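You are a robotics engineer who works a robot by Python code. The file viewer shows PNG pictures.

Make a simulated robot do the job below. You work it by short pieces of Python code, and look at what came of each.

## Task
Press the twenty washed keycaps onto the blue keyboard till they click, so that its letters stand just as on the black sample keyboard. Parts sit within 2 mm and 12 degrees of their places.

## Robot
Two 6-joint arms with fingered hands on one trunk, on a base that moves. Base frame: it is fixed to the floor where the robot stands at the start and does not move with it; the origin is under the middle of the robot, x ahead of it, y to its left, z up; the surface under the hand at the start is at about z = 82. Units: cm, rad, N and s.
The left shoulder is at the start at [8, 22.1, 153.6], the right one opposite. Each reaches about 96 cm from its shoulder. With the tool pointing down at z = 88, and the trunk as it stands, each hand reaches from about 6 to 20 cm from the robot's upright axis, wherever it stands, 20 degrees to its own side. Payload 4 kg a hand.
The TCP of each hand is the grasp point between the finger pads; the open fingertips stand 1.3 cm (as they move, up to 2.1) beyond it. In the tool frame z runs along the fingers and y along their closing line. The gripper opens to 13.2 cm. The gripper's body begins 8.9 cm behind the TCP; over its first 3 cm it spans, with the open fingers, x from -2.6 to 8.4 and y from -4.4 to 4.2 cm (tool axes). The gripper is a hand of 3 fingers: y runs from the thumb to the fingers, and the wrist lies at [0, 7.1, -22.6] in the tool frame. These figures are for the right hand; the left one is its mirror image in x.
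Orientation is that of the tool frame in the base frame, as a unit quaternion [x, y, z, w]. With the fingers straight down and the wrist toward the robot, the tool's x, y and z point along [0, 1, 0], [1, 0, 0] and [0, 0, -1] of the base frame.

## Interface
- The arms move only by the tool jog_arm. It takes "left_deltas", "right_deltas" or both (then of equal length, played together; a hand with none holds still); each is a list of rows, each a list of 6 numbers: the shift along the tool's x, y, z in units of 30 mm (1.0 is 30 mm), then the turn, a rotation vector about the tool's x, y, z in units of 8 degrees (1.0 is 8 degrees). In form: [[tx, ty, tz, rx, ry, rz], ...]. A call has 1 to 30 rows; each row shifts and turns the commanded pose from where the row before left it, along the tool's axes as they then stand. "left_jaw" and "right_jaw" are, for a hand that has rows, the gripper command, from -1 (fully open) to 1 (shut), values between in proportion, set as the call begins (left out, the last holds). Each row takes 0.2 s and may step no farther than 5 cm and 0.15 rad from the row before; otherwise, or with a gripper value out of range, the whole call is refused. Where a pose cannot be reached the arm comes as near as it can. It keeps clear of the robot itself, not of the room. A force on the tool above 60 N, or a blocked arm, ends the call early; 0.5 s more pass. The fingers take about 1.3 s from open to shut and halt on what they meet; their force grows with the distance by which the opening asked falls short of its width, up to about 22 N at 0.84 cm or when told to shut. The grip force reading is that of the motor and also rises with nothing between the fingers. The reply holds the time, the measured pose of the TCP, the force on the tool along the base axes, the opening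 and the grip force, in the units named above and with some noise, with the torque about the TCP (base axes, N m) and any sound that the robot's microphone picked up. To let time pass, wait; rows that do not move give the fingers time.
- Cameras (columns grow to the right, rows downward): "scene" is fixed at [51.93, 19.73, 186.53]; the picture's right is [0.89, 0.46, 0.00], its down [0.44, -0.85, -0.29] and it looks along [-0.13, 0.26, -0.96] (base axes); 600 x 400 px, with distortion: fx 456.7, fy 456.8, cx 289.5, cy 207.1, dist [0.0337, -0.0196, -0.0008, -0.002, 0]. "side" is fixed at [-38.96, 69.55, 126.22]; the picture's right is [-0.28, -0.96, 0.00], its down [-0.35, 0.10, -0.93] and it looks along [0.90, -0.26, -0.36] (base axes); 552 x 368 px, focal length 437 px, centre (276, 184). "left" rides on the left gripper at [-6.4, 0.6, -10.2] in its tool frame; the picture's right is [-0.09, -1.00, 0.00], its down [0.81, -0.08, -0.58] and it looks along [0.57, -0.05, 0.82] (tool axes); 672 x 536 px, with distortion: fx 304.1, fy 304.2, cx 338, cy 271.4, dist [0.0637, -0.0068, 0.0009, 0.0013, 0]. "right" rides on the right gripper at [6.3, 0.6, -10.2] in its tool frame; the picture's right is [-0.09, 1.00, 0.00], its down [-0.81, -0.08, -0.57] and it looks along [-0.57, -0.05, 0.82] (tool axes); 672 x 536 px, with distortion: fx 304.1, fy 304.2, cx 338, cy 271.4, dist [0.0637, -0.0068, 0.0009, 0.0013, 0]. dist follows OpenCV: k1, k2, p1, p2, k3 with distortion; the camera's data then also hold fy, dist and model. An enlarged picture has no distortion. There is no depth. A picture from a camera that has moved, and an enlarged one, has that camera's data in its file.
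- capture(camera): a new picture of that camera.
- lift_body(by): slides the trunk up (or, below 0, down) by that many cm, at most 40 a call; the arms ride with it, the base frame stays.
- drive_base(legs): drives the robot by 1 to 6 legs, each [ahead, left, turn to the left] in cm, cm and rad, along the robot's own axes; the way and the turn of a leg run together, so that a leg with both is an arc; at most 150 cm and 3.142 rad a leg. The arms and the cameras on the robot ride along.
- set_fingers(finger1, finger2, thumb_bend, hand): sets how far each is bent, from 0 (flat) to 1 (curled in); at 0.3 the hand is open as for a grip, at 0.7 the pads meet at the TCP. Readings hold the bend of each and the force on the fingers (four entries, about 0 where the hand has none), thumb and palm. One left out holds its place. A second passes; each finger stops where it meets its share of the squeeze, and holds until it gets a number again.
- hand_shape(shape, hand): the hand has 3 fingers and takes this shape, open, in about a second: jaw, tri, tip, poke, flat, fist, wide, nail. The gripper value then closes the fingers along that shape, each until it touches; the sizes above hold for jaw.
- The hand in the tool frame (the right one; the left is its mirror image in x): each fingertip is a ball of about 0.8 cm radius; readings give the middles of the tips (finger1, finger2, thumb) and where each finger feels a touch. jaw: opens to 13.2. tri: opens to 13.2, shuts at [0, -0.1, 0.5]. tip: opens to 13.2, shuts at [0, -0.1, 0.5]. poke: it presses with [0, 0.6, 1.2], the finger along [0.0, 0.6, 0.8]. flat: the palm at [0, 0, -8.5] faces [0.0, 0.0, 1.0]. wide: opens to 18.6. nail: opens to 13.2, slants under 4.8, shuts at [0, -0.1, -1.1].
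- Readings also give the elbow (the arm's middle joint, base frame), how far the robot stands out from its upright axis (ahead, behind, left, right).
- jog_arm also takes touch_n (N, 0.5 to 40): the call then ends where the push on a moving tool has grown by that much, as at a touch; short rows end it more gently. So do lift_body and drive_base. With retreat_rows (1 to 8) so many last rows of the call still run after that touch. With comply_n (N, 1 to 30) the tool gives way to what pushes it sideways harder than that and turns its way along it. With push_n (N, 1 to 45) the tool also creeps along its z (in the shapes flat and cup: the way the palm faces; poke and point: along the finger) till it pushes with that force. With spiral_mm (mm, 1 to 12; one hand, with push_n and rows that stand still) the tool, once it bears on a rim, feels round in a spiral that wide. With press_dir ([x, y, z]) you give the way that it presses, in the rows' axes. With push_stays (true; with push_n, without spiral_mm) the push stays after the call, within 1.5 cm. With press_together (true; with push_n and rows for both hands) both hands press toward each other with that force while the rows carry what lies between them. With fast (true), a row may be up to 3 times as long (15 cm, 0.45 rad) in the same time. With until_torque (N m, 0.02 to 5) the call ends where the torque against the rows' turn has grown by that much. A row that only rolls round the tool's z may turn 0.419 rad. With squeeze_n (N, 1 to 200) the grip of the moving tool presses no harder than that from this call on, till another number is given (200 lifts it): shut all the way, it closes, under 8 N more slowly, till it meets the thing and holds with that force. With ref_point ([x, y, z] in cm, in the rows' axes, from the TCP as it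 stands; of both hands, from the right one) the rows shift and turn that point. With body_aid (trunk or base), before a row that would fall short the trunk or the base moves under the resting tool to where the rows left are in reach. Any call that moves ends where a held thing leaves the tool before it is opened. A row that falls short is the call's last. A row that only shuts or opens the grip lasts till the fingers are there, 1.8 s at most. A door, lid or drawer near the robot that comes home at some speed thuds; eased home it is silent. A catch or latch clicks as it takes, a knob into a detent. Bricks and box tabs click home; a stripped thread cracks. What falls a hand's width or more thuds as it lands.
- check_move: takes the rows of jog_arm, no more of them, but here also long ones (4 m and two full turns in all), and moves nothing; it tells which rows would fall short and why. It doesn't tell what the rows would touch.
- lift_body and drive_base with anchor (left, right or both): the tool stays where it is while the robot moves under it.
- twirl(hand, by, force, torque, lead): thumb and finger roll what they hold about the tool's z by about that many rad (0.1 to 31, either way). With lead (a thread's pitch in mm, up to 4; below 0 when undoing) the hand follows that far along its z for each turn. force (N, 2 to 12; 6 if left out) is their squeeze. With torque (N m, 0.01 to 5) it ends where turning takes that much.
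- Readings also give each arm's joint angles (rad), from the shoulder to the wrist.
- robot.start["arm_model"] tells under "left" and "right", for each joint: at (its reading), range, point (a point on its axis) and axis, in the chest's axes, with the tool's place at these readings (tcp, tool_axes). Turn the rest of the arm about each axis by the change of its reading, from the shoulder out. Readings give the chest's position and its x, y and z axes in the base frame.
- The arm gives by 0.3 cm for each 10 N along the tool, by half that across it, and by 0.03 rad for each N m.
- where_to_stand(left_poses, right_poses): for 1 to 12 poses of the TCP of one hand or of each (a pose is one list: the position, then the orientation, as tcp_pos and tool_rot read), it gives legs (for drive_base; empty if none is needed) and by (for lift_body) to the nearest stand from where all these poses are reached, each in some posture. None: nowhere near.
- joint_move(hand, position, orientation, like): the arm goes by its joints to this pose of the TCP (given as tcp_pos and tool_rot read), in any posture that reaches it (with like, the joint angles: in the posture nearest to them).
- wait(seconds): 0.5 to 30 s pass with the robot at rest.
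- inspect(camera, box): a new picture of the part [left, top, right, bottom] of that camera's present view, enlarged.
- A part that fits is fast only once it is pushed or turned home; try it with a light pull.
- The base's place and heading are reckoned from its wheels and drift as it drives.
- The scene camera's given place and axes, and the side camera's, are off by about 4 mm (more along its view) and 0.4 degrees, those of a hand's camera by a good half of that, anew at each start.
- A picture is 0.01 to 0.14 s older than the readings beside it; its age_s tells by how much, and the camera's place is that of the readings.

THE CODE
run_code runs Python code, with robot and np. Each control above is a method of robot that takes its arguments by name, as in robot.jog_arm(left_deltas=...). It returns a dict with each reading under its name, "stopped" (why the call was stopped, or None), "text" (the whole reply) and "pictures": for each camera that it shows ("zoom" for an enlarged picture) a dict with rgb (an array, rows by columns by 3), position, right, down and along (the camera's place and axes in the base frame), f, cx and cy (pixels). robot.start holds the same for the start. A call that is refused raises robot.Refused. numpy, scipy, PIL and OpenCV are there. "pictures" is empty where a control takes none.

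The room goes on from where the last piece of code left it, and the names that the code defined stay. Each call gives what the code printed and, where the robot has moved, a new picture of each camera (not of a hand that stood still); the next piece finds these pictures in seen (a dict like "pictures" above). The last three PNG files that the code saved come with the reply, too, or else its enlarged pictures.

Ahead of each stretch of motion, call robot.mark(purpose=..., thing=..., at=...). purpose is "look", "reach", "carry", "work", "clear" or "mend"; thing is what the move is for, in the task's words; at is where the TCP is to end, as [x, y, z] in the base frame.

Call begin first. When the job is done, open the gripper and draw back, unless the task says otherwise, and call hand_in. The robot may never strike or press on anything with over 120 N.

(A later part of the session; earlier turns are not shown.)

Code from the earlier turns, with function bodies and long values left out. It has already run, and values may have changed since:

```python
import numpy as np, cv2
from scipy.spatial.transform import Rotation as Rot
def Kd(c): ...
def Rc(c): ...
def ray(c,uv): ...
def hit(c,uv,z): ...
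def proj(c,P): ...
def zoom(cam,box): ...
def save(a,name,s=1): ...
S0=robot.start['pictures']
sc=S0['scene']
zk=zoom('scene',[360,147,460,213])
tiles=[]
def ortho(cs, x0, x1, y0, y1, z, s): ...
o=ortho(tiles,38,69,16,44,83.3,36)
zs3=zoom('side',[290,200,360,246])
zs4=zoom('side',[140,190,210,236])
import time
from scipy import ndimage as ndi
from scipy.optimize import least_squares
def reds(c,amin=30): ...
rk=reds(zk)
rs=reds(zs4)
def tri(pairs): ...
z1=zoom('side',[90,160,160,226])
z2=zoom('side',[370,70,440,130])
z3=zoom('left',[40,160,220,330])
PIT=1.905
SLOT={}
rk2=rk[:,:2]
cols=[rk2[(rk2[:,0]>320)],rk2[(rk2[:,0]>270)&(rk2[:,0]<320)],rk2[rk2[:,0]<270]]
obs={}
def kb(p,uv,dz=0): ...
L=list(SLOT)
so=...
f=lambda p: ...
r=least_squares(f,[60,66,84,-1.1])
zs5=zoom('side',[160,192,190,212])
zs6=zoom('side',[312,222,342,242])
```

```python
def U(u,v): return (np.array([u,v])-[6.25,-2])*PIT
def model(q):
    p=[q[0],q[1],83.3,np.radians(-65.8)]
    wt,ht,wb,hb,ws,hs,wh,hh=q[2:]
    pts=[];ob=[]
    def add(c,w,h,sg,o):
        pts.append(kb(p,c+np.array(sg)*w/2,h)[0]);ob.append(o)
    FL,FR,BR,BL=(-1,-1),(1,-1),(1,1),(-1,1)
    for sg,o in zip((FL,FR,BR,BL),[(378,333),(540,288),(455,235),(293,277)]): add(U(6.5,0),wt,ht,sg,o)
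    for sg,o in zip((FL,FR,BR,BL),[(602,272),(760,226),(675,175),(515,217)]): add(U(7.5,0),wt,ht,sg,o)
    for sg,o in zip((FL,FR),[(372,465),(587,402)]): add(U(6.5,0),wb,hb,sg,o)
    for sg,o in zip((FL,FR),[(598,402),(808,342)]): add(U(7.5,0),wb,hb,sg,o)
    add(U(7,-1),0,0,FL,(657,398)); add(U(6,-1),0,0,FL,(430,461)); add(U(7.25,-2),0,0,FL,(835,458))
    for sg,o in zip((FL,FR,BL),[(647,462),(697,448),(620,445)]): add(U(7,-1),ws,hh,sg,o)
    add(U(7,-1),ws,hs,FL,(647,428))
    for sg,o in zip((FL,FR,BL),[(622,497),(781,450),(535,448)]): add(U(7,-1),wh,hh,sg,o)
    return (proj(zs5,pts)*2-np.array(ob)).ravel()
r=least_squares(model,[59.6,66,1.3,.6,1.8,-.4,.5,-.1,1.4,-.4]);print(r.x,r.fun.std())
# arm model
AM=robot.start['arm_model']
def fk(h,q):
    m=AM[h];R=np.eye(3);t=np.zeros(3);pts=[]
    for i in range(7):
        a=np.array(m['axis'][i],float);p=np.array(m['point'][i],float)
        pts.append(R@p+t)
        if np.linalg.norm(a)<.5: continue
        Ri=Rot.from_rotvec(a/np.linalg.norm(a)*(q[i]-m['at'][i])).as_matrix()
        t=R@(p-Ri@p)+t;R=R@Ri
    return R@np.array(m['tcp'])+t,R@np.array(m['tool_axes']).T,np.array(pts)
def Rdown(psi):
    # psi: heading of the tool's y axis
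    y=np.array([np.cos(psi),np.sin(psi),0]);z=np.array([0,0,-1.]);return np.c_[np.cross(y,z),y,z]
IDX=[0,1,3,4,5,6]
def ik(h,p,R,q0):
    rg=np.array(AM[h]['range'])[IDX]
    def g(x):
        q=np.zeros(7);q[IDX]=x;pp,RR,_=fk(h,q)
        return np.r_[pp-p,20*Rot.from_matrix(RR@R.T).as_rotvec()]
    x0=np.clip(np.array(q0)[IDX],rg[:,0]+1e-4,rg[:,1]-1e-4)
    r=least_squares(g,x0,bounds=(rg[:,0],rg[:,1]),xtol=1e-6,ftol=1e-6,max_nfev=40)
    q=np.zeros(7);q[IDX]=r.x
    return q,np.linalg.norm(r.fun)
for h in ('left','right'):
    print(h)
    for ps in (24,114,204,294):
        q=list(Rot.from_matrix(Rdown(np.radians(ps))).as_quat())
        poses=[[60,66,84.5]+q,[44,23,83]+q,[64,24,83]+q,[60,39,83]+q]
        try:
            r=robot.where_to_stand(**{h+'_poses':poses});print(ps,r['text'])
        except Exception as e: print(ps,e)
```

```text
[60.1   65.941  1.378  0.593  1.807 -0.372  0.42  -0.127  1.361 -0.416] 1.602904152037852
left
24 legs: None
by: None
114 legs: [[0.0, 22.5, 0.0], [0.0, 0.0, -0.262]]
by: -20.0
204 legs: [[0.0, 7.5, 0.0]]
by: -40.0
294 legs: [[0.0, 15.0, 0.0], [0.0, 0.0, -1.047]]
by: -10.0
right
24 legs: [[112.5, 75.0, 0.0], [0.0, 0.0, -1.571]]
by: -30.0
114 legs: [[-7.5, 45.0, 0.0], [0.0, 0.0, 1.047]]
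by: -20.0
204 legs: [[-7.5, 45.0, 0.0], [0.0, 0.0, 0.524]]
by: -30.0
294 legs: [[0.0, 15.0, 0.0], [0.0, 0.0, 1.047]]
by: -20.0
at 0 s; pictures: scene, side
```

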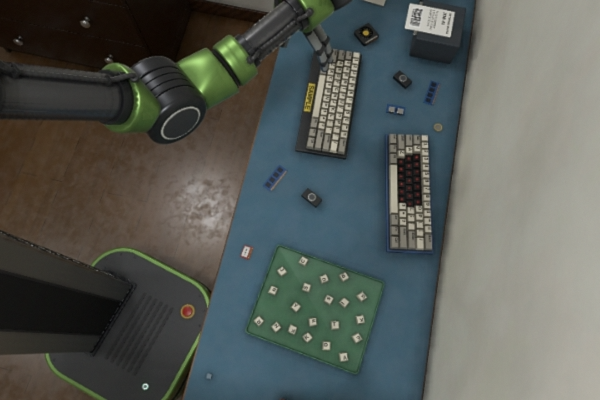

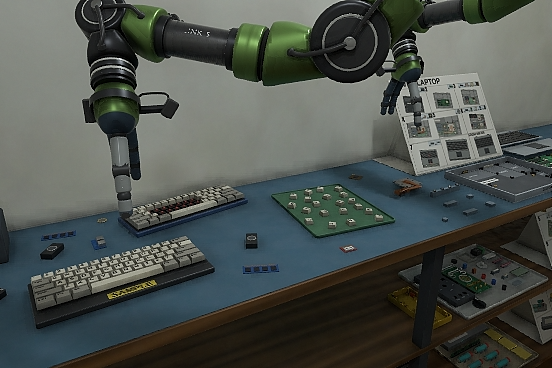

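```python
s=36
o=ortho(tiles,38,69,16,44,83.3,s)
APX=dict(E=(570,178),X=(433,213),V=(745,212),G=(265,277),I=(370,382),T=(561,371),D=(732,366),B=(186,471),W=(407,502),M=(619,539),K=(743,524),U=(275,607),F=(744,654),S=(402,702),Y=(578,709),H=(787,775),C=(223,819),J=(378,938),N=(545,929),R=(807,917))
CAP={}
for k,(u,v) in APX.items():
    sub=o[v-50:v+50,u-50:u+50]
    m=(sub[...,0]>150)
    l,n=ndi.label(m);big=np.argmax(np.bincount(l.ravel())[1:])+1
    pts=np.argwhere(l==big)[:,::-1].astype(np.float32)
    (cx,cy),(w,h),a=cv2.minAreaRect(pts)
    hull=np.zeros(m.shape,np.uint8);cv2.fillConvexPoly(hull,cv2.convexHull(pts.astype(np.int32)),1)
    dk=(ndi.binary_erosion(hull,iterations=2))&(sub[...,0]<100)
    dd=np.argwhere(dk)[:,::-1].mean(0)-[cx,cy]
    off=np.degrees(np.arctan2(-dd[0],-dd[1]))
    c=[(-a+90*i+180)%360-180 for i in range(4)]
    up=min(c,key=lambda t:abs((t+48-off+180)%360-180))
    CAP[k]=np.array([69-(v-50+cy+.5)/s,44-(u-50+cx+.5)/s,up])
    print(k,CAP[k],round(w/s,2),round(h/s,2),'letter off',round((off-up+180)%360-180),'delta',round((24.3-up+180)%360-180))
def chest(x,y,th,lift): return np.array([x,y,153.5+lift]),Rot.from_euler('z',th).as_matrix()
def reachrow(h,st,p):
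    c,Rr=chest(*st);out=''
    pc=Rr.T@(np.array(p)-c)
    rad=np.arctan2(pc[1]-22,pc[0]-8)
    for ps in range(-180,180,12):
        rel=(np.radians(ps)-st[2]-rad+np.pi)%(2*np.pi)-np.pi
        q,e=ik(h,pc,Rr.T@Rdown(np.radians(ps)),[rad,.8,0,.7,.6*np.sin(rel),-1.6,rel])
        out+=('#' if q[3]>.35 and q[5]>-1.95 else '+') if e<.1 else '.'
    return out
for st in [(-1,20,0,-20),(-2,25,-.3,-15),(-2,25,-.3,-22),(-3,28,-.6,-10),(-3,28,-.6,-17)]:
    print(st)
    for p in [(62,72,85),(64,62,85),(60,66,90),(64,24,83.5),(44,22,83.5),(55,38,83.5),(55,45,90)]:
        print('  ',reachrow('left',st,p),p)
```

```text
E [ 64.104  28.214 -32.276] 1.42 1.41 letter off 58 delta 57
X [ 63.111  32.061 -52.352] 1.42 1.41 letter off 52 delta 77
V [ 63.163  23.338 -56.634] 1.4 1.41 letter off 47 delta 81
G [ 61.356  36.758 -27.646] 1.42 1.4 letter off 55 delta 52
I [ 58.418  33.795 167.8  ] 1.41 1.4 letter off 65 delta -143
T [ 58.705  28.455 120.256] 1.41 1.41 letter off 36 delta -96
D [ 58.878  23.703 114.905] 1.4 1.41 letter off 46 delta -91
B [ 55.914  38.954 144.462] 1.42 1.4 letter off 44 delta -120
W [55.069 32.76  87.955] 1.41 1.38 letter off 43 delta -64
M [54.02  26.835 34.875] 1.4 1.39 letter off 44 delta -11
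K [ 54.442  23.382 156.297] 1.42 1.39 letter off 52 delta -132
U [  52.114   36.464 -130.732] 1.42 1.38 letter off 51 delta 155
F [ 50.802  23.351 -87.563] 1.39 1.4 letter off 53 delta 112
S [  49.458   32.917 -170.538] 1.4 1.4 letter off 48 delta -165
Y [49.265 27.98  78.69 ] 1.42 1.39 letter off 37 delta -54
H [47.428 22.148 67.694] 1.41 1.4 letter off 42 delta -43
C [ 46.169  37.928 177.138] 1.41 1.41 letter off 50 delta -153
J [42.858 33.578 63.435] 1.42 1.4 letter off 53 delta -39
N [43.09  28.895  3.576] 1.42 1.4 letter off 48 delta 21
R [  43.424   21.59  -109.093] 1.43 1.41 letter off 45 delta 133
(-1, 20, 0, -20)
   ##.##########.........+####### (62, 72, 85)
   ##.#########+++....+++######## (64, 62, 85)
   ##.########.............###### (60, 66, 90)
   #########+++....+++##########. (64, 24, 83.5)
   ######..............+#######.# (44, 22, 83.5)
   .#######+.............######## (55, 38, 83.5)
   .#######...............+###### (55, 45, 90)
(-2, 25, -0.3, -15)
   ##.###########+.++++.+######## (62, 72, 85)
   ##.#########+.........######## (64, 62, 85)
   ##.########.............###### (60, 66, 90)
   #########+........+#########.# (64, 24, 83.5)
   ######.............+#######.## (44, 22, 83.5)
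   ########+............########. (55, 38, 83.5)
   .#######...............####### (55, 45, 90)
(-2, 25, -0.3, -22)
   ##..#######+............###### (62, 72, 85)
   ##.#######+............+###### (64, 62, 85)
   ##.#######...............+#### (60, 66, 90)
   #######+............########.# (64, 24, 83.5)
   #####...............+######.## (44, 22, 83.5)
   #######+..............+######. (55, 38, 83.5)
   .######.................+##### (55, 45, 90)
(-3, 28, -0.6, -10)
   ###.#############+++########## (62, 72, 85)
   ##.##########+.......+######## (64, 62, 85)
   ##.#########............###### (60, 66, 90)
   ##########+......+##########.# (64, 24, 83.5)
   ######+...........+########.## (44, 22, 83.5)
   #########+..........+######### (55, 38, 83.5)
   .########..............####### (55, 45, 90)
(-3, 28, -0.6, -17)
   ###.########+..........+###### (62, 72, 85)
   ##.########+...........+###### (64, 62, 85)
   ##.#######+..............##### (60, 66, 90)
   ########...........+########.# (64, 24, 83.5)
   #####+..............#######.## (44, 22, 83.5)
   .#######..............######## (55, 38, 83.5)
   .#######................###### (55, 45, 90)
at 0 s; pictures: none, as the robot has not moved
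```

```python
pts=[(95,262),(112,249),(130,248),(165,261),(200,281),(211,296),(207,318),(190,365),(170,398),(47,362),(52,372),(90,398)]
for z in (15,25,35):
    P=hit(sc,pts,z)[:,:2];print(z,np.round(P,1).tolist(),np.round(np.linalg.norm(P,axis=1),1))
sd=S0['side']
print('leg top',hit(sd,[(435,250)],78),'edge',hit(sd,[(100,368),(300,285),(552,200)],82))
print(proj(sd,[[36,0,z] for z in (78,60,50,40,30)]))
save(zoom('scene',[0,200,300,400])['rgb'],'a.png',2)
save(zoom('side',[252,168,552,368])['rgb'],'b.png',2)
```

```text
15 [[-27.2, 13.7], [-24.4, 20.8], [-18.6, 24.2], [-4.1, 26.0], [11.4, 25.5], [17.8, 22.6], [20.5, 15.1], [23.4, -1.6], [22.8, -13.9], [-21.8, -23.4], [-18.2, -25.3], [-1.6, -26.3]] [30.5 32.  30.5 26.3 27.9 28.8 25.5 23.4 26.7 31.9 31.2 26.4]
25 [[-22.6, 14.1], [-19.9, 20.7], [-14.4, 23.9], [-0.9, 25.6], [13.8, 25.1], [19.8, 22.4], [22.4, 15.3], [25.1, -0.3], [24.5, -11.9], [-17.5, -20.9], [-14.2, -22.7], [1.5, -23.6]] [26.6 28.7 27.9 25.6 28.7 29.9 27.1 25.1 27.3 27.2 26.7 23.7]
35 [[-18.0, 14.4], [-15.5, 20.6], [-10.3, 23.7], [2.4, 25.2], [16.1, 24.8], [21.8, 22.2], [24.2, 15.6], [26.7, 0.9], [26.2, -10.0], [-13.2, -18.3], [-10.1, -20.0], [4.6, -20.9]] [23.  25.8 25.8 25.3 29.6 31.2 28.8 26.7 28.1 22.6 22.4 21.4]
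leg top [[32.842 12.448 78.   ]] edge [[ 11.795  79.595  82.   ]
 [ 22.761  47.426  82.   ]
 [ 40.877 -27.197  82.   ]]
[[472.97  236.186]
 [461.282 300.534]
 [455.369 333.089]
 [449.822 363.629]
 [444.607 392.337]]
at 0 s; pictures: a.png, b.png
```

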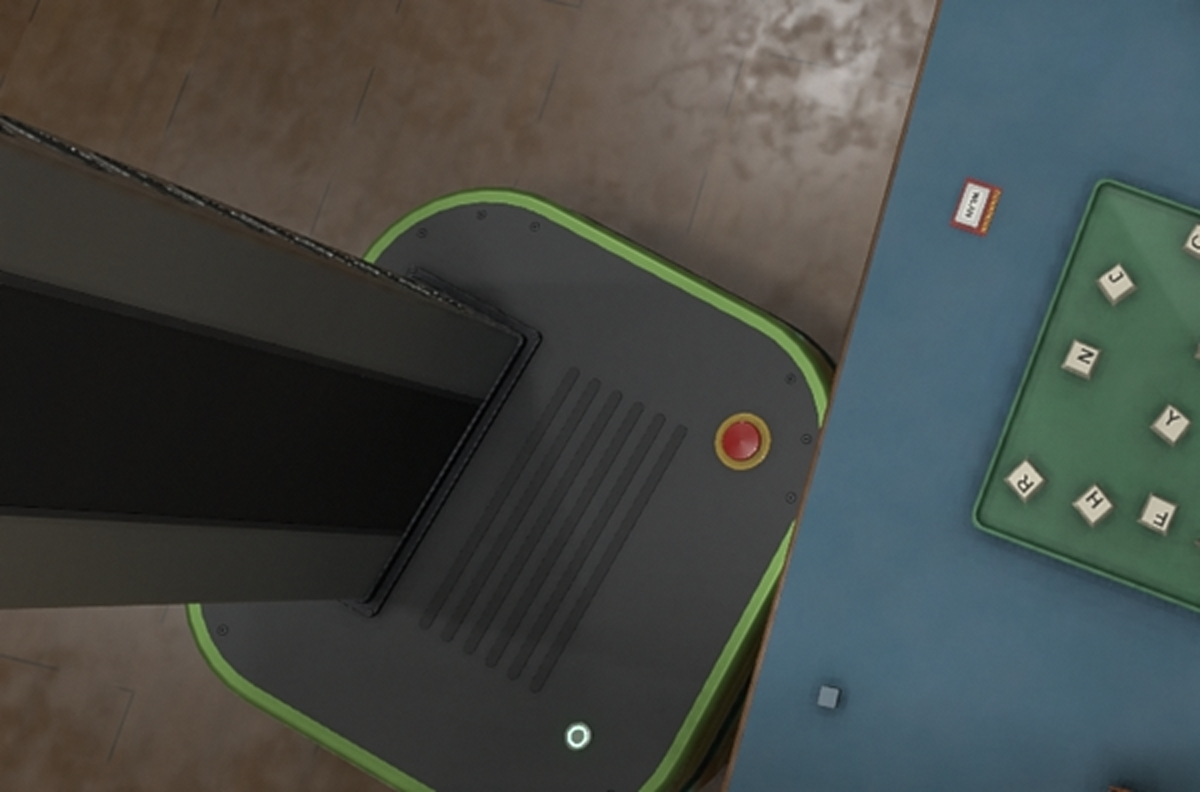

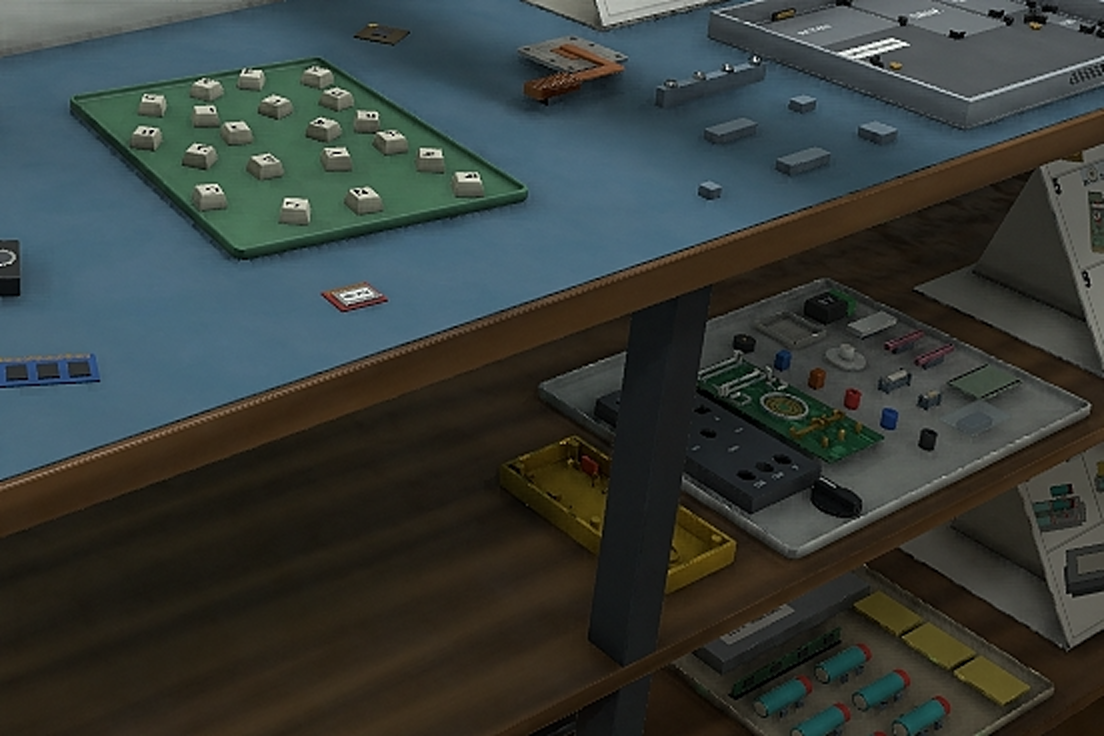

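```python
KB=np.array([59.9,66.3,84.0,np.radians(-65.7)])
def wrap(a): return (a+np.pi)%(2*np.pi)-np.pi
def solve(st,p,psi,h='left'):
    c,Rr=chest(*st);pc=Rr.T@(np.array(p)-c)
    rad=np.arctan2(pc[1]-22,pc[0]-8);rel=wrap(psi-st[2]-rad)
    return ik(h,pc,Rr.T@Rdown(psi),[rad,.8,0,.7,.6*np.sin(rel),-1.6,rel*.98])
def margin(q):
    return min(q[3]-.25,q[5]+2.007,3.0-abs(q[6]))
def options(st):
    res={}
    for k in SLOT:
        pp=kb(KB,SLOT[k],1.0)[0];d=np.radians(24.3-CAP[k][2]);res[k]=[]
        for ps in (114.3,-65.7,204.3):
            ps=np.radians(ps)
            q1,e1=solve(st,pp,ps);q2,e2=solve(st,[*CAP[k][:2],84],ps-d)
            if e1<.1 and e2<.1: res[k].append((round(np.degrees(ps)),round(min(margin(q1),margin(q2)),2),round(q2[6],1),round(q1[6],1)))
    return res
for s_,th,lf in [(22,-.35,-12),(22,-.35,-17),(28,-.35,-12),(28,-.5,-10),(22,-.5,-14),(34,-.5,-8)]:
    xy=-.5*np.array([.975,.2215])+s_*np.array([-.2215,.975]);st=(*xy,th,lf)
    res=options(st)
    print(np.round(st,2),' '.join(k+':'+str(max([o[1] for o in v if o[0]!=204] or [-1])) for k,v in res.items()))
```

```text
[ -5.36  21.34  -0.35 -12.  ] W:-0.0 E:0.5 R:0.06 T:0.4 Y:-1 U:0.43 I:0.33 S:0.39 D:0.33 F:0.38 G:0.41 H:-1 J:0.27 K:0.3 X:0.43 C:0.18 V:0.39 B:0.32 N:0.33 M:0.35
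[ -5.36  21.34  -0.35 -17.  ] W:-1 E:0.38 R:0.04 T:0.27 Y:-1 U:0.3 I:0.23 S:0.28 D:0.2 F:0.32 G:0.3 H:-1 J:0.23 K:0.19 X:0.32 C:0.08 V:0.28 B:0.2 N:0.22 M:0.24
[ -6.69  27.19  -0.35 -12.  ] W:0.15 E:0.41 R:0.19 T:0.41 Y:0.12 U:0.36 I:0.31 S:0.39 D:0.34 F:0.35 G:0.34 H:0.04 J:0.06 K:0.3 X:0.35 C:0.27 V:0.31 B:0.35 N:0.37 M:0.39
[ -6.69  27.19  -0.5  -10.  ] W:0.11 E:0.47 R:0.19 T:0.4 Y:0.09 U:0.4 I:0.33 S:0.45 D:0.34 F:0.41 G:0.39 H:0.02 J:0.14 K:0.31 X:0.41 C:0.26 V:0.37 B:0.34 N:0.36 M:0.38
[ -5.36  21.34  -0.5  -14.  ] W:-1 E:0.46 R:0.02 T:0.29 Y:-1 U:0.38 I:0.29 S:0.3 D:0.23 F:0.33 G:0.38 H:-1 J:0.28 K:0.25 X:0.41 C:0.17 V:0.36 B:0.22 N:0.23 M:0.25
[-8.02 33.04 -0.5  -8.  ] W:0.28 E:0.44 R:0.33 T:0.49 Y:0.25 U:0.4 I:0.39 S:0.42 D:0.42 F:0.38 G:0.37 H:0.17 J:-1 K:0.36 X:0.38 C:0.36 V:0.34 B:0.44 N:0.46 M:0.49
at 0 s; pictures: none, as the robot has not moved
```

```python
save(zoom('side',[70,0,200,130])['rgb'],'a.png',2)
save(zoom('left',[130,400,450,536])['rgb'],'b.png',2)
save(zoom('right',[500,0,672,300])['rgb'],'c.png',2)
nrm=np.array([.975,.2215,0])
for k in 'WISKXM': print(k,kb(KB,SLOT[k])[0]@nrm)
print(hit(sc,[[424,400],[440,270],[452,180],[478,0]],82)@nrm)
```

```text
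W 73.72017937134378
I 75.99875757362334
S 71.94866089886021
K 74.22723910113979
X 70.27208318480496
M 72.17089835337129
[85.149 84.191 83.572 82.443]
at 0 s; pictures: a.png, b.png, c.png
```

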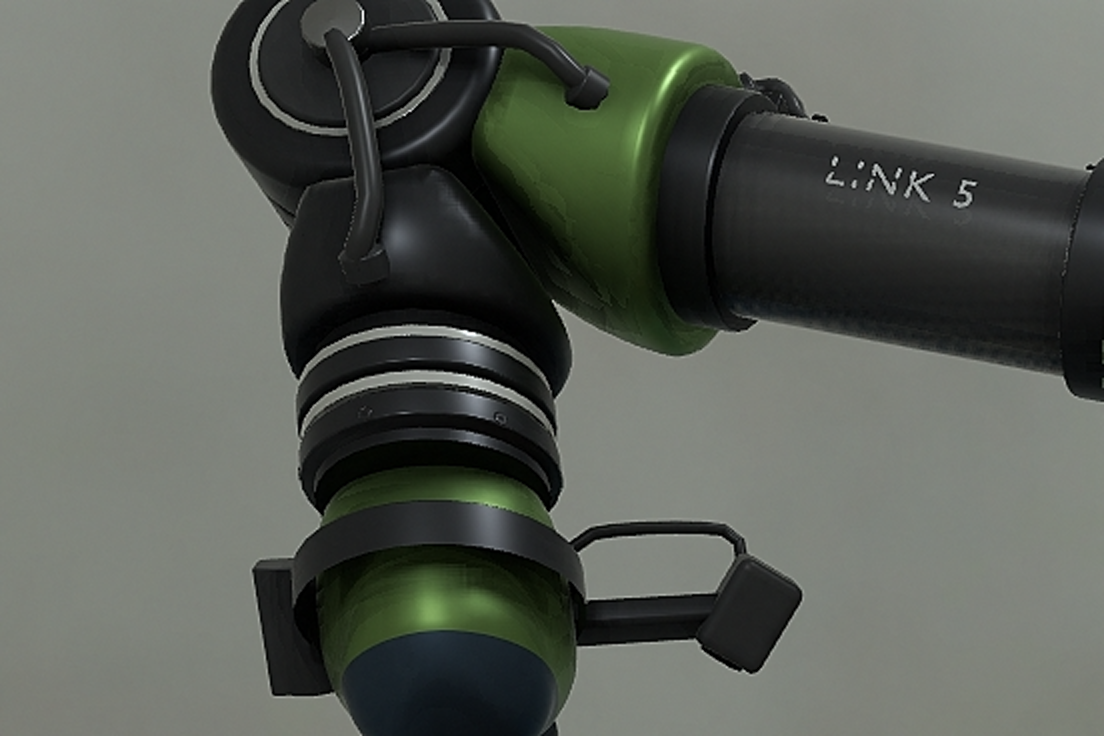

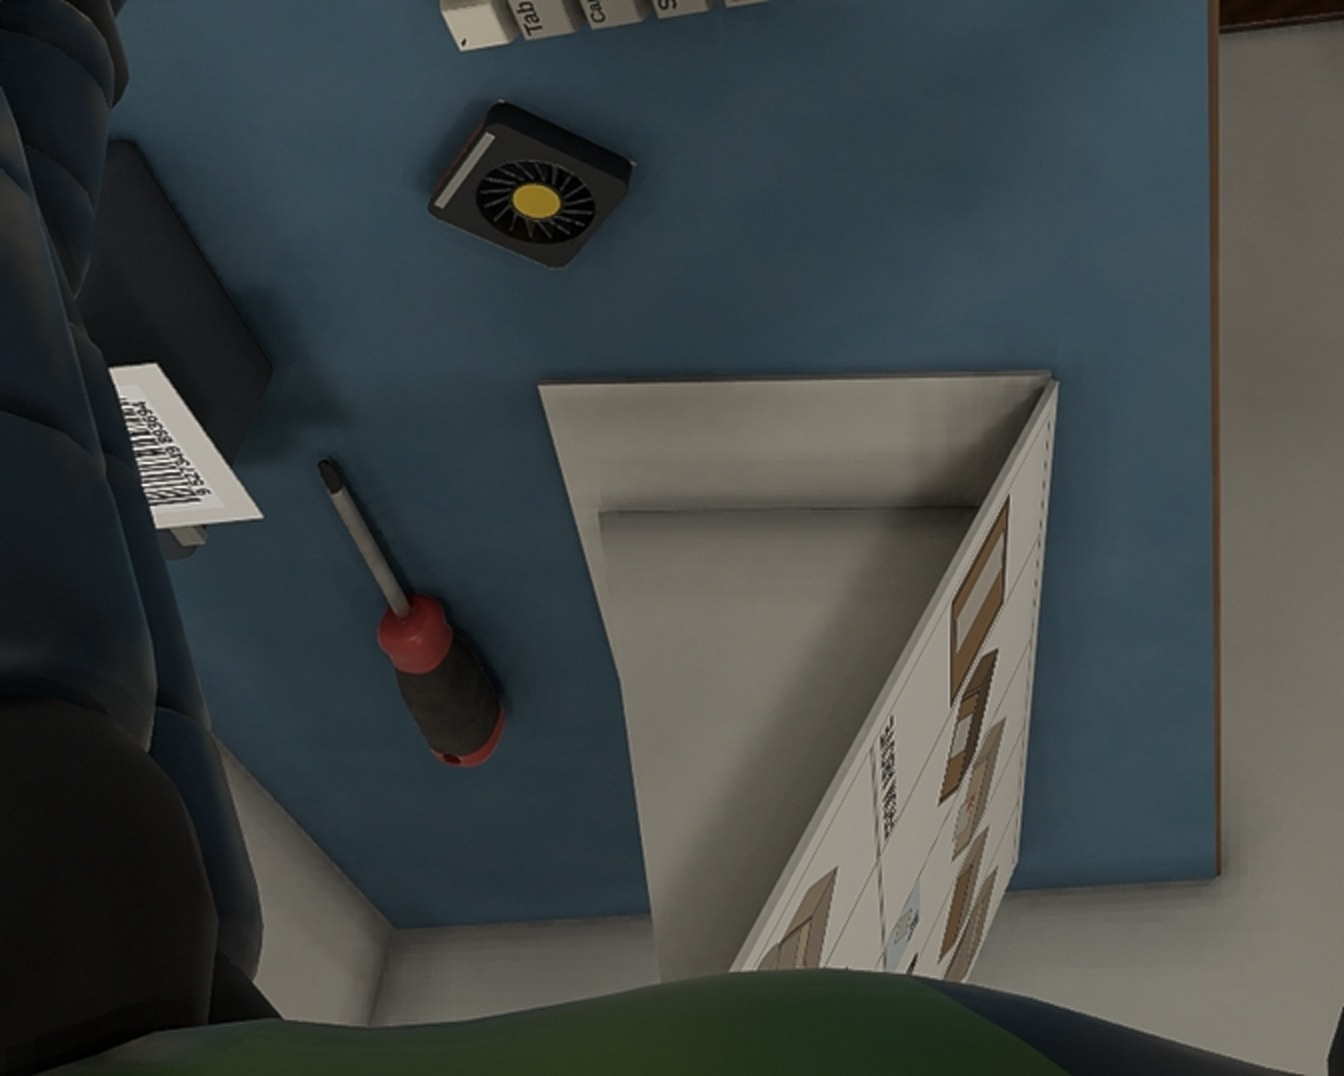

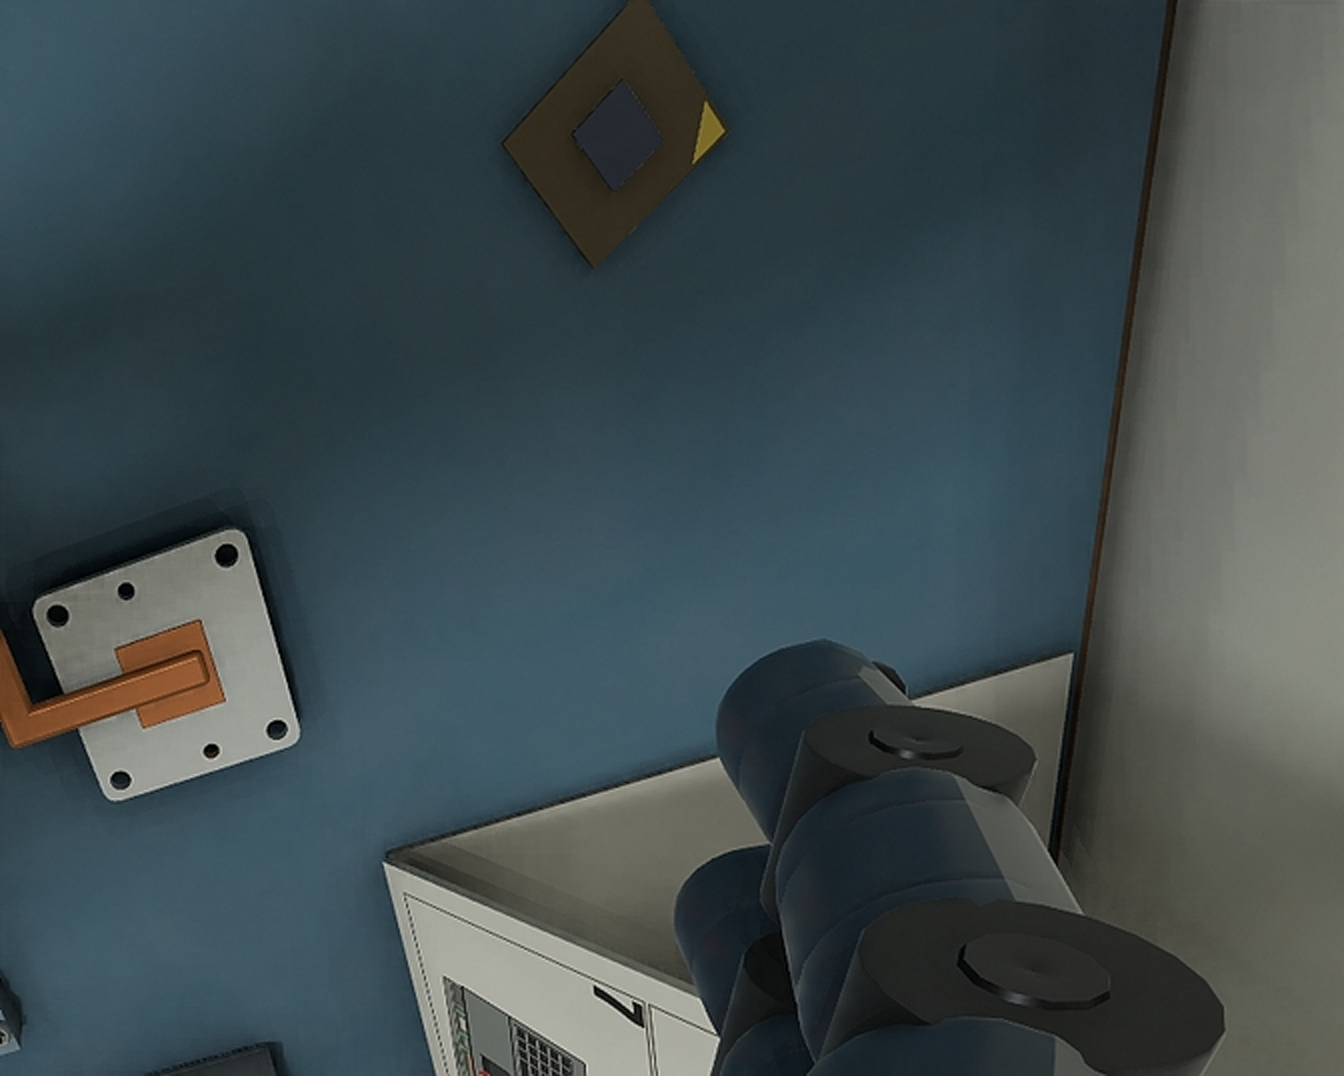

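```python
lc=S0['left'];rc=S0['right']
print('left',hit(lc,[(421,5),(422,250),(423,490)],82),hit(lc,[(421,5),(422,250),(423,490)],82)@nrm)
print('right',hit(rc,[(0,86),(110,212),(200,315)],82),hit(rc,[(0,86),(110,212),(200,315)],82)@nrm, hit(rc,[(641,0),(610,180)],82)@nrm)
print('side',hit(sd,[(252,168+483/3.68),(552,168+112/3.68)],82)@nrm)
PSP=np.radians(-65.7)
def test(st):
    out=[]
    for k in SLOT:
        d=np.radians(24.3-CAP[k][2]);q2,e2=solve(st,[*CAP[k][:2],84],PSP-d)
        out.append(k+':'+(str(round(margin(q2),2)) if e2<.1 else 'X%.1f'%e2))
    for k in 'WIXM':
        q1,e1=solve(st,kb(KB,SLOT[k],.3)[0],PSP);out.append('p'+k+':'+(str(round(margin(q1),2)) if e1<.1 else 'X%.1f'%e1))
    return ' '.join(out)
for n_,s_,th,lf in [(-.5,31,-.5,-6),(-.5,31,-.5,-3),(0,31,-.8,-3),(0,28,-.8,-2),(2,28,-1.1,0),(2,33,-1.1,0),(2,33,-1.1,-2)]:
    xy=n_*np.array([.975,.2215])+s_*np.array([-.2215,.975]);st=(*xy,th,lf)
    print(np.round(st,2),test(st))
```

```text
left [[ 19.97   64.491  82.   ]
 [ 14.345  85.232  82.   ]
 [ -1.591 149.331  82.   ]] [33.756 32.866 31.525]
right [[ 32.736  12.986  82.   ]
 [ 35.444   1.58   82.   ]
 [ 39.471 -13.958  82.   ]] [34.794 34.908 35.393] [84.109 84.66 ]
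side [33.037 34.442]
[-7.35 30.11 -0.5  -6.  ] W:X1.4 E:0.53 R:0.29 T:0.19 Y:X3.4 U:0.57 I:0.44 S:0.63 D:0.2 F:0.62 G:0.63 H:X3.1 J:X5.1 K:0.45 X:0.83 C:0.41 V:0.64 B:0.15 N:0.03 M:0.0 pW:0.51 pI:0.34 pX:0.49 pM:0.4
[-7.35 30.11 -0.5  -3.  ] W:0.05 E:0.31 R:0.33 T:0.15 Y:X1.0 U:0.62 I:0.52 S:0.7 D:X0.9 F:0.67 G:0.71 H:X0.6 J:X3.3 K:0.53 X:0.69 C:0.47 V:0.46 B:0.23 N:0.1 M:0.12 pW:0.27 pI:X0.3 pX:0.57 pM:0.5
[-6.87 30.22 -0.8  -3.  ] W:X1.8 E:0.71 R:0.25 T:0.12 Y:X3.0 U:0.78 I:0.4 S:0.6 D:0.16 F:0.58 G:0.71 H:X2.9 J:X3.3 K:0.41 X:0.94 C:0.36 V:0.86 B:0.12 N:0.12 M:0.01 pW:0.44 pI:0.41 pX:0.63 pM:0.52
[-6.2 27.3 -0.8 -2. ] W:X1.5 E:0.75 R:0.15 T:0.11 Y:X2.6 U:0.89 I:0.38 S:0.57 D:0.14 F:0.52 G:0.76 H:X2.6 J:X2.5 K:0.39 X:0.95 C:0.33 V:0.89 B:0.11 N:0.18 M:0.04 pW:0.24 pI:0.29 pX:0.61 pM:0.59
[-4.25 27.74 -1.1   0.  ] W:X1.0 E:0.82 R:X0.5 T:0.07 Y:X1.8 U:0.89 I:0.32 S:0.48 D:0.09 F:0.37 G:0.88 H:X1.8 J:X0.4 K:0.33 X:0.84 C:0.25 V:0.97 B:0.08 N:0.32 M:0.1 pW:X0.7 pI:0.2 pX:0.46 pM:0.57
[-5.36 32.62 -1.1   0.  ] W:X0.8 E:0.78 R:0.2 T:0.12 Y:X1.7 U:0.99 I:0.39 S:0.58 D:0.15 F:0.55 G:0.81 H:X1.7 J:X1.2 K:0.41 X:0.96 C:0.34 V:0.94 B:0.13 N:0.23 M:0.07 pW:0.24 pI:0.34 pX:0.6 pM:0.64
[-5.36 32.62 -1.1  -2.  ] W:X2.3 E:0.73 R:0.18 T:0.06 Y:X3.0 U:0.94 I:0.34 S:0.54 D:0.08 F:0.52 G:0.76 H:X2.9 J:X2.3 K:0.36 X:0.92 C:0.29 V:0.92 B:0.07 N:0.18 M:0.01 pW:0.43 pI:0.5 pX:0.71 pM:0.58
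at 0 s; pictures: none, as the robot has not moved
```

```python
def Rt(psi,al=0.): return Rdown(psi)@Rot.from_rotvec([0,al,0]).as_matrix()
def fkj(q,h='left'):
    m=AM[h];R=np.eye(3);t=np.zeros(3);ax=[];ps=[]
    for i in IDX:
        a=np.array(m['axis'][i],float);a/=np.linalg.norm(a);p=np.array(m['point'][i],float)
        ax.append(R@a);ps.append(R@p+t)
        Ri=cv2.Rodrigues(a*(q[i]-m['at'][i]))[0]
        t=R@(p-Ri@p)+t;R=R@Ri
    P=R@np.array(m['tcp'])+t;ax=np.array(ax);ps=np.array(ps)
    return P,R@np.array(m['tool_axes']).T,np.r_[np.cross(ax,P-ps).T,20*ax.T]
def ikf(p,R,q0,h='left'):
    q=np.array(q0,float)
    for it in range(30):
        P,RR,J=fkj(q,h);e=np.r_[p-P,20*cv2.Rodrigues(R@RR.T)[0].ravel()]
        if np.linalg.norm(e)<.01: break
        dq=np.linalg.solve(J.T@J+.3*np.eye(6),J.T@e);dq*=min(1,.5/np.abs(dq).max());q[IDX]+=dq;q[3]=max(q[3],.12)
    return q,np.linalg.norm(e)
def solve2(st,p,R):
    c,Rr=chest(*st);pc=Rr.T@(np.array(p)-c);Rl=Rr.T@R
    rad=np.arctan2(pc[1]-22,pc[0]-8);rel=wrap(np.arctan2(Rl[1,1],Rl[0,1])-rad)
    q,e=ikf(pc,Rl,[rad,.8,0,.7,.6*np.sin(rel),-1.6+.5*(abs(rel)>2),rel]);q[6]=wrap(q[6])
    return q,(margin(q) if e<.05 else -1)
def best(st,show=False):
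    out=[]
    for k in SLOT:
        d=np.radians(24.3-CAP[k][2]);c=[]
        for ps in (294.3,204.3):
            for al in (0,12,-12):
                q2,m2=solve2(st,[*CAP[k][:2],84],Rt(np.radians(ps)-d,np.radians(al)))
                if m2<0: continue
                q1,m1=solve2(st,kb(KB,SLOT[k],.5)[0],Rt(np.radians(ps),np.radians(al)))
                c.append((min(m1,m2,.15)-.002*abs(al)-.01*(ps<250),min(m1,m2),ps,al))
        b=max(c) if c else (-1,-1,0,0)
        out.append('%s:%.2f%s%s'%(k,b[1],'' if b[2]>250 else 'c','' if b[3]==0 else '%+d'%b[3]))
    return ' '.join(out)
t=time.time()
for n_,s_,th,lf in [(-2,33,-.5,-9),(-2,33,-.5,-7),(-2,38,-.5,-10),(-2,42,-.5,-12),(-2,46,-.5,-15),(-1,33,-.25,-13),(-1,40,-.25,-15)]:
    xy=n_*np.array([.975,.2215])+s_*np.array([-.2215,.975]);st=(*xy,th,lf)
    print(np.round(st,2),best(st))
print(time.time()-t)
```

```text
[-9.26 31.73 -0.5  -9.  ] W:0.03c+12 E:0.47 R:0.27 T:0.16 Y:0.10c-12 U:0.43 I:0.40 S:0.44 D:0.21-12 F:0.41 G:0.40 H:0.12c-12 J:0.16c-12 K:0.37 X:0.40 C:0.37 V:0.36 B:0.18-12 N:0.14c-12 M:0.19c-12
[-9.26 31.73 -0.5  -7.  ] W:0.06c+12 E:0.37 R:0.29 T:0.25 Y:0.14c-12 U:0.31 I:0.23 S:0.50 D:-0.01c+12 F:0.47 G:0.45 H:0.15c-12 J:0.20c-12 K:0.44 X:0.45 C:0.41 V:0.42 B:0.16 N:0.17c-12 M:0.22c-12
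[-10.37  36.61  -0.5  -10.  ] W:0.03c-12 E:0.19 R:0.35 T:0.16 Y:0.12c U:0.36 I:0.37 S:0.35 D:0.29-12 F:0.33 G:0.32 H:0.13c J:0.18c K:0.30 X:0.31 C:0.30 V:0.28 B:0.16 N:0.16c M:0.21c
[-11.25  40.51  -0.5  -12.  ] W:0.10c-12 E:0.37+12 R:0.28 T:-1.00-12 Y:0.11c U:0.27 I:0.29 S:0.26 D:0.04-12 F:0.24 G:0.23 H:0.19c J:0.17c K:0.23 X:0.22 C:0.21 V:0.16c B:0.17 N:0.25c M:0.29c
[-12.14  44.41  -0.5  -15.  ] W:0.10c E:0.26+12 R:0.18 T:0.21-12 Y:0.13c+12 U:0.17 I:0.19 S:0.15 D:-1.00c F:0.20c G:0.13 H:0.16c J:0.21c+12 K:0.13 X:0.14c C:0.19+12 V:0.23c B:0.15+12 N:0.31c M:0.35c
[ -8.28  31.95  -0.25 -13.  ] W:0.00c-12 E:0.22 R:0.27 T:0.12 Y:0.10c U:0.35 I:0.33 S:0.33 D:0.26-12 F:0.30 G:0.30 H:0.11c J:0.16c K:0.29 X:0.28 C:0.27 V:0.26 B:0.18-12 N:0.14c M:0.18c
[ -9.83  38.78  -0.25 -15.  ] W:0.07 E:0.31+12 R:0.25 T:-1.00-12 Y:0.17c+12 U:0.23 I:0.28 S:0.21 D:-1.00c F:0.19 G:0.19 H:0.19c J:0.13c K:0.21 X:0.16 C:0.15 V:0.20c B:0.14 N:0.28c M:0.32c
2.8484573364257812
at 0 s; pictures: none, as the robot has not moved
```

```python
LOG=[]
def brief(r,h='left'):
    print('t',r['clock'],'stop',r['stopped'],'tcp',r[h+'_tcp_pos'],'F',r[h+'_contact_force'],'open',r[h+'_opening'],'grip',r[h+'_grasp_force'])
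th=-.5;dx,dy=-10.0,34.4
V=np.array([[np.sin(th)/th,-(1-np.cos(th))/th],[(1-np.cos(th))/th,np.sin(th)/th]])
a,l=np.linalg.solve(V,[dx,dy]);print(a,l)
robot.mark(purpose='reach',thing='keycaps on the tray and the blue keyboard',at=[47.9,87.6,93])
r=robot.drive_base(legs=[[float(a),float(l),th]]);print(r['text'])
if r['stopped'] is None:
    r=robot.lift_body(by=-9.5);print(r['text'])
last=r
```

```text
-18.390793411614847 31.180329335955083
clock: 3.0
left_tcp_pos: [47.19, 88.39, 102.56]
left_tool_rot: [0.857, 0.515, -0.002, 0.0]
left_contact_force: [-0.4, -0.3, -0.2]
left_torque: [-0.01, 0.02, -0.02]
left_opening: 13.18
left_grasp_force: 0.0
left_shape: jaw
left_bend: [0.3, 0.3, 0.3]
left_finger forces: [0.0, 0.1, 0.0, 0.1, 0.1, 0.0]
left_fingertips: [[-1.18, 7.35, 0.44], [1.23, 7.41, 0.53], [0.01, -7.52, 0.4]]
left_joint angles: [1.134, 0.548, 0.0, 1.185, -0.684, -1.974, -1.333]
left_elbow: [25.43, 64.12, 123.53]
right_tcp_pos: [46.58, 12.76, 102.75]
right_tool_rot: [0.857, 0.515, -0.002, 0.0]
right_contact_force: [0.3, -0.4, 0.2]
right_torque: [-0.01, 0.0, -0.02]
right_opening: 13.2
right_grasp_force: 0.0
right_shape: jaw
right_bend: [0.3, 0.3, 0.3]
right_finger forces: [0.0, 0.1, 0.0, 0.0, 0.0, 0.0]
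right_fingertips: [[1.26, 7.35, 0.49], [-1.2, 7.42, 0.55], [0.0, -7.55, 0.35]]
right_joint angles: [-0.456, 0.967, 0.0, 0.419, 0.318, -2.012, 0.497]
right_elbow: [19.57, 10.63, 135.62]
trunk travel left (down, up): [-78.9, 5.1]
robot x, y, heading: [-9.98, 34.58, -0.487]
stands out: [74.1, 29.0, 79.1, 31.2]
chest position: [-9.48, 35.12, 153.65]
chest axes: [[0.8818, -0.4716, -0.0023], [0.4716, 0.8818, -0.0032], [0.0035, 0.0018, 1.0]]
clock: 4.8
left_tcp_pos: [47.11, 88.2, 93.07]
left_tool_rot: [0.857, 0.515, -0.002, -0.001]
left_contact_force: [0.0, -0.1, 0.1]
left_torque: [0.0, -0.02, -0.02]
left_opening: 13.18
left_grasp_force: 0.0
left_shape: jaw
left_bend: [0.3, 0.3, 0.3]
left_finger forces: [0.1, 0.0, 0.1, 0.0, 0.0, 0.0]
left_fingertips: [[-1.18, 7.35, 0.44], [1.23, 7.41, 0.53], [0.01, -7.52, 0.4]]
left_joint angles: [1.134, 0.548, 0.0, 1.185, -0.686, -1.974, -1.335]
left_elbow: [25.66, 64.26, 114.29]
right_tcp_pos: [46.46, 12.55, 93.22]
right_tool_rot: [0.857, 0.515, -0.002, -0.001]
right_contact_force: [-1.0, -0.1, -0.6]
right_torque: [0.02, 0.0, 0.0]
right_opening: 13.2
right_grasp_force: 0.0
right_shape: jaw
right_bend: [0.3, 0.3, 0.3]
right_finger forces: [0.1, 0.1, 0.1, 0.1, 0.1, 0.0]
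right_fingertips: [[1.26, 7.35, 0.49], [-1.2, 7.42, 0.55], [0.0, -7.55, 0.35]]
right_joint angles: [-0.456, 0.969, 0.0, 0.419, 0.318, -2.012, 0.499]
right_elbow: [19.74, 10.44, 125.98]
trunk travel left (down, up): [-69.4, 14.6]
robot x, y, heading: [-9.98, 34.58, -0.488]
stands out: [74.1, 29.0, 79.0, 31.4]
chest position: [-9.8, 34.89, 144.04]
chest axes: [[0.8817, -0.4718, -0.0025], [0.4718, 0.8817, -0.0021], [0.0032, 0.0007, 1.0]]
at 5 s; pictures: scene, right, left, side
```

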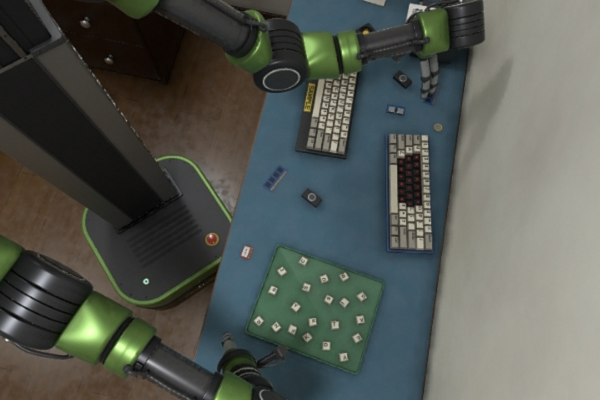

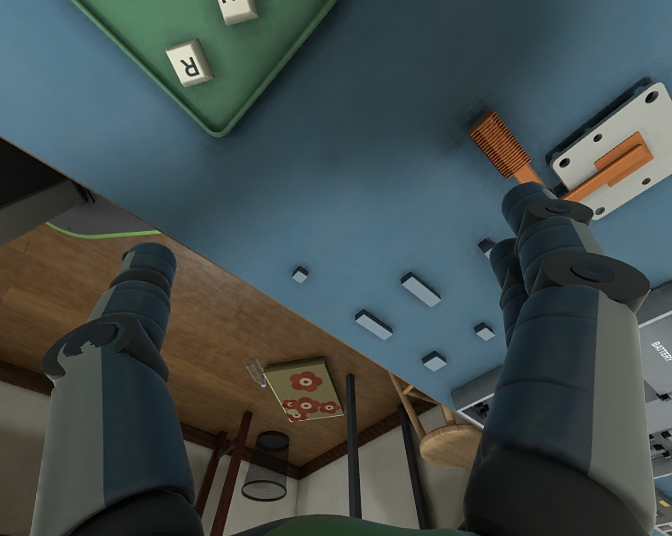

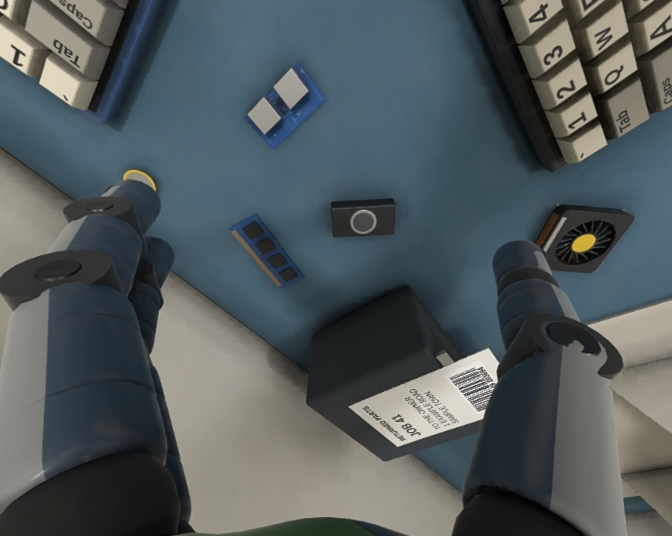

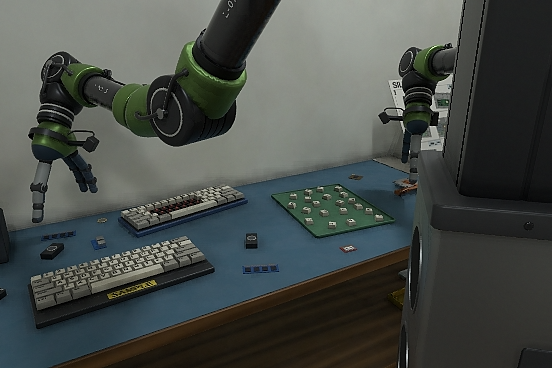

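```python
r=robot.hand_shape(shape='tip',hand='left');print(r['text']);last=r
zz=zoom('scene',[285,55,375,155]);save(np.rot90(zz['rgb'],1),'a.png',2)
```

```text
clock: 5.7
left_tcp_pos: [47.09, 88.23, 93.06]
left_tool_rot: [0.857, 0.515, -0.002, -0.001]
left_contact_force: [0.2, 0.4, -1.0]
left_torque: [0.01, 0.0, -0.04]
left_opening: 13.18
left_grasp_force: 0.1
left_shape: tip
left_bend: [0.3, 0.3, 0.3]
left_finger forces: [0.0, 0.1, 0.0, 0.1, 0.0, 0.0]
left_fingertips: [[-1.18, 7.35, 0.44], [1.23, 7.41, 0.53], [0.01, -7.52, 0.4]]
left_joint angles: [1.134, 0.548, 0.0, 1.187, -0.686, -1.974, -1.335]
left_elbow: [25.66, 64.26, 114.29]
right_tcp_pos: [46.5, 12.56, 93.2]
right_tool_rot: [0.857, 0.515, -0.002, -0.001]
right_contact_force: [0.4, -0.2, -0.3]
right_torque: [-0.01, -0.01, -0.01]
right_opening: 13.2
right_grasp_force: 0.0
right_shape: jaw
right_bend: [0.3, 0.3, 0.3]
right_finger forces: [0.0, 0.0, 0.1, 0.0, 0.0, 0.0]
right_fingertips: [[1.26, 7.35, 0.49], [-1.2, 7.42, 0.55], [0.0, -7.55, 0.35]]
right_joint angles: [-0.456, 0.97, 0.0, 0.415, 0.318, -2.012, 0.497]
right_elbow: [19.74, 10.44, 125.98]
trunk travel left (down, up): [-69.4, 14.6]
robot x, y, heading: [-9.98, 34.58, -0.488]
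stands out: [74.1, 29.0, 79.0, 31.3]
chest position: [-9.77, 34.9, 144.04]
chest axes: [[0.8817, -0.4718, -0.0027], [0.4718, 0.8817, -0.0023], [0.0034, 0.0007, 1.0]]
at 6 s; pictures: scene, side, a.png
```

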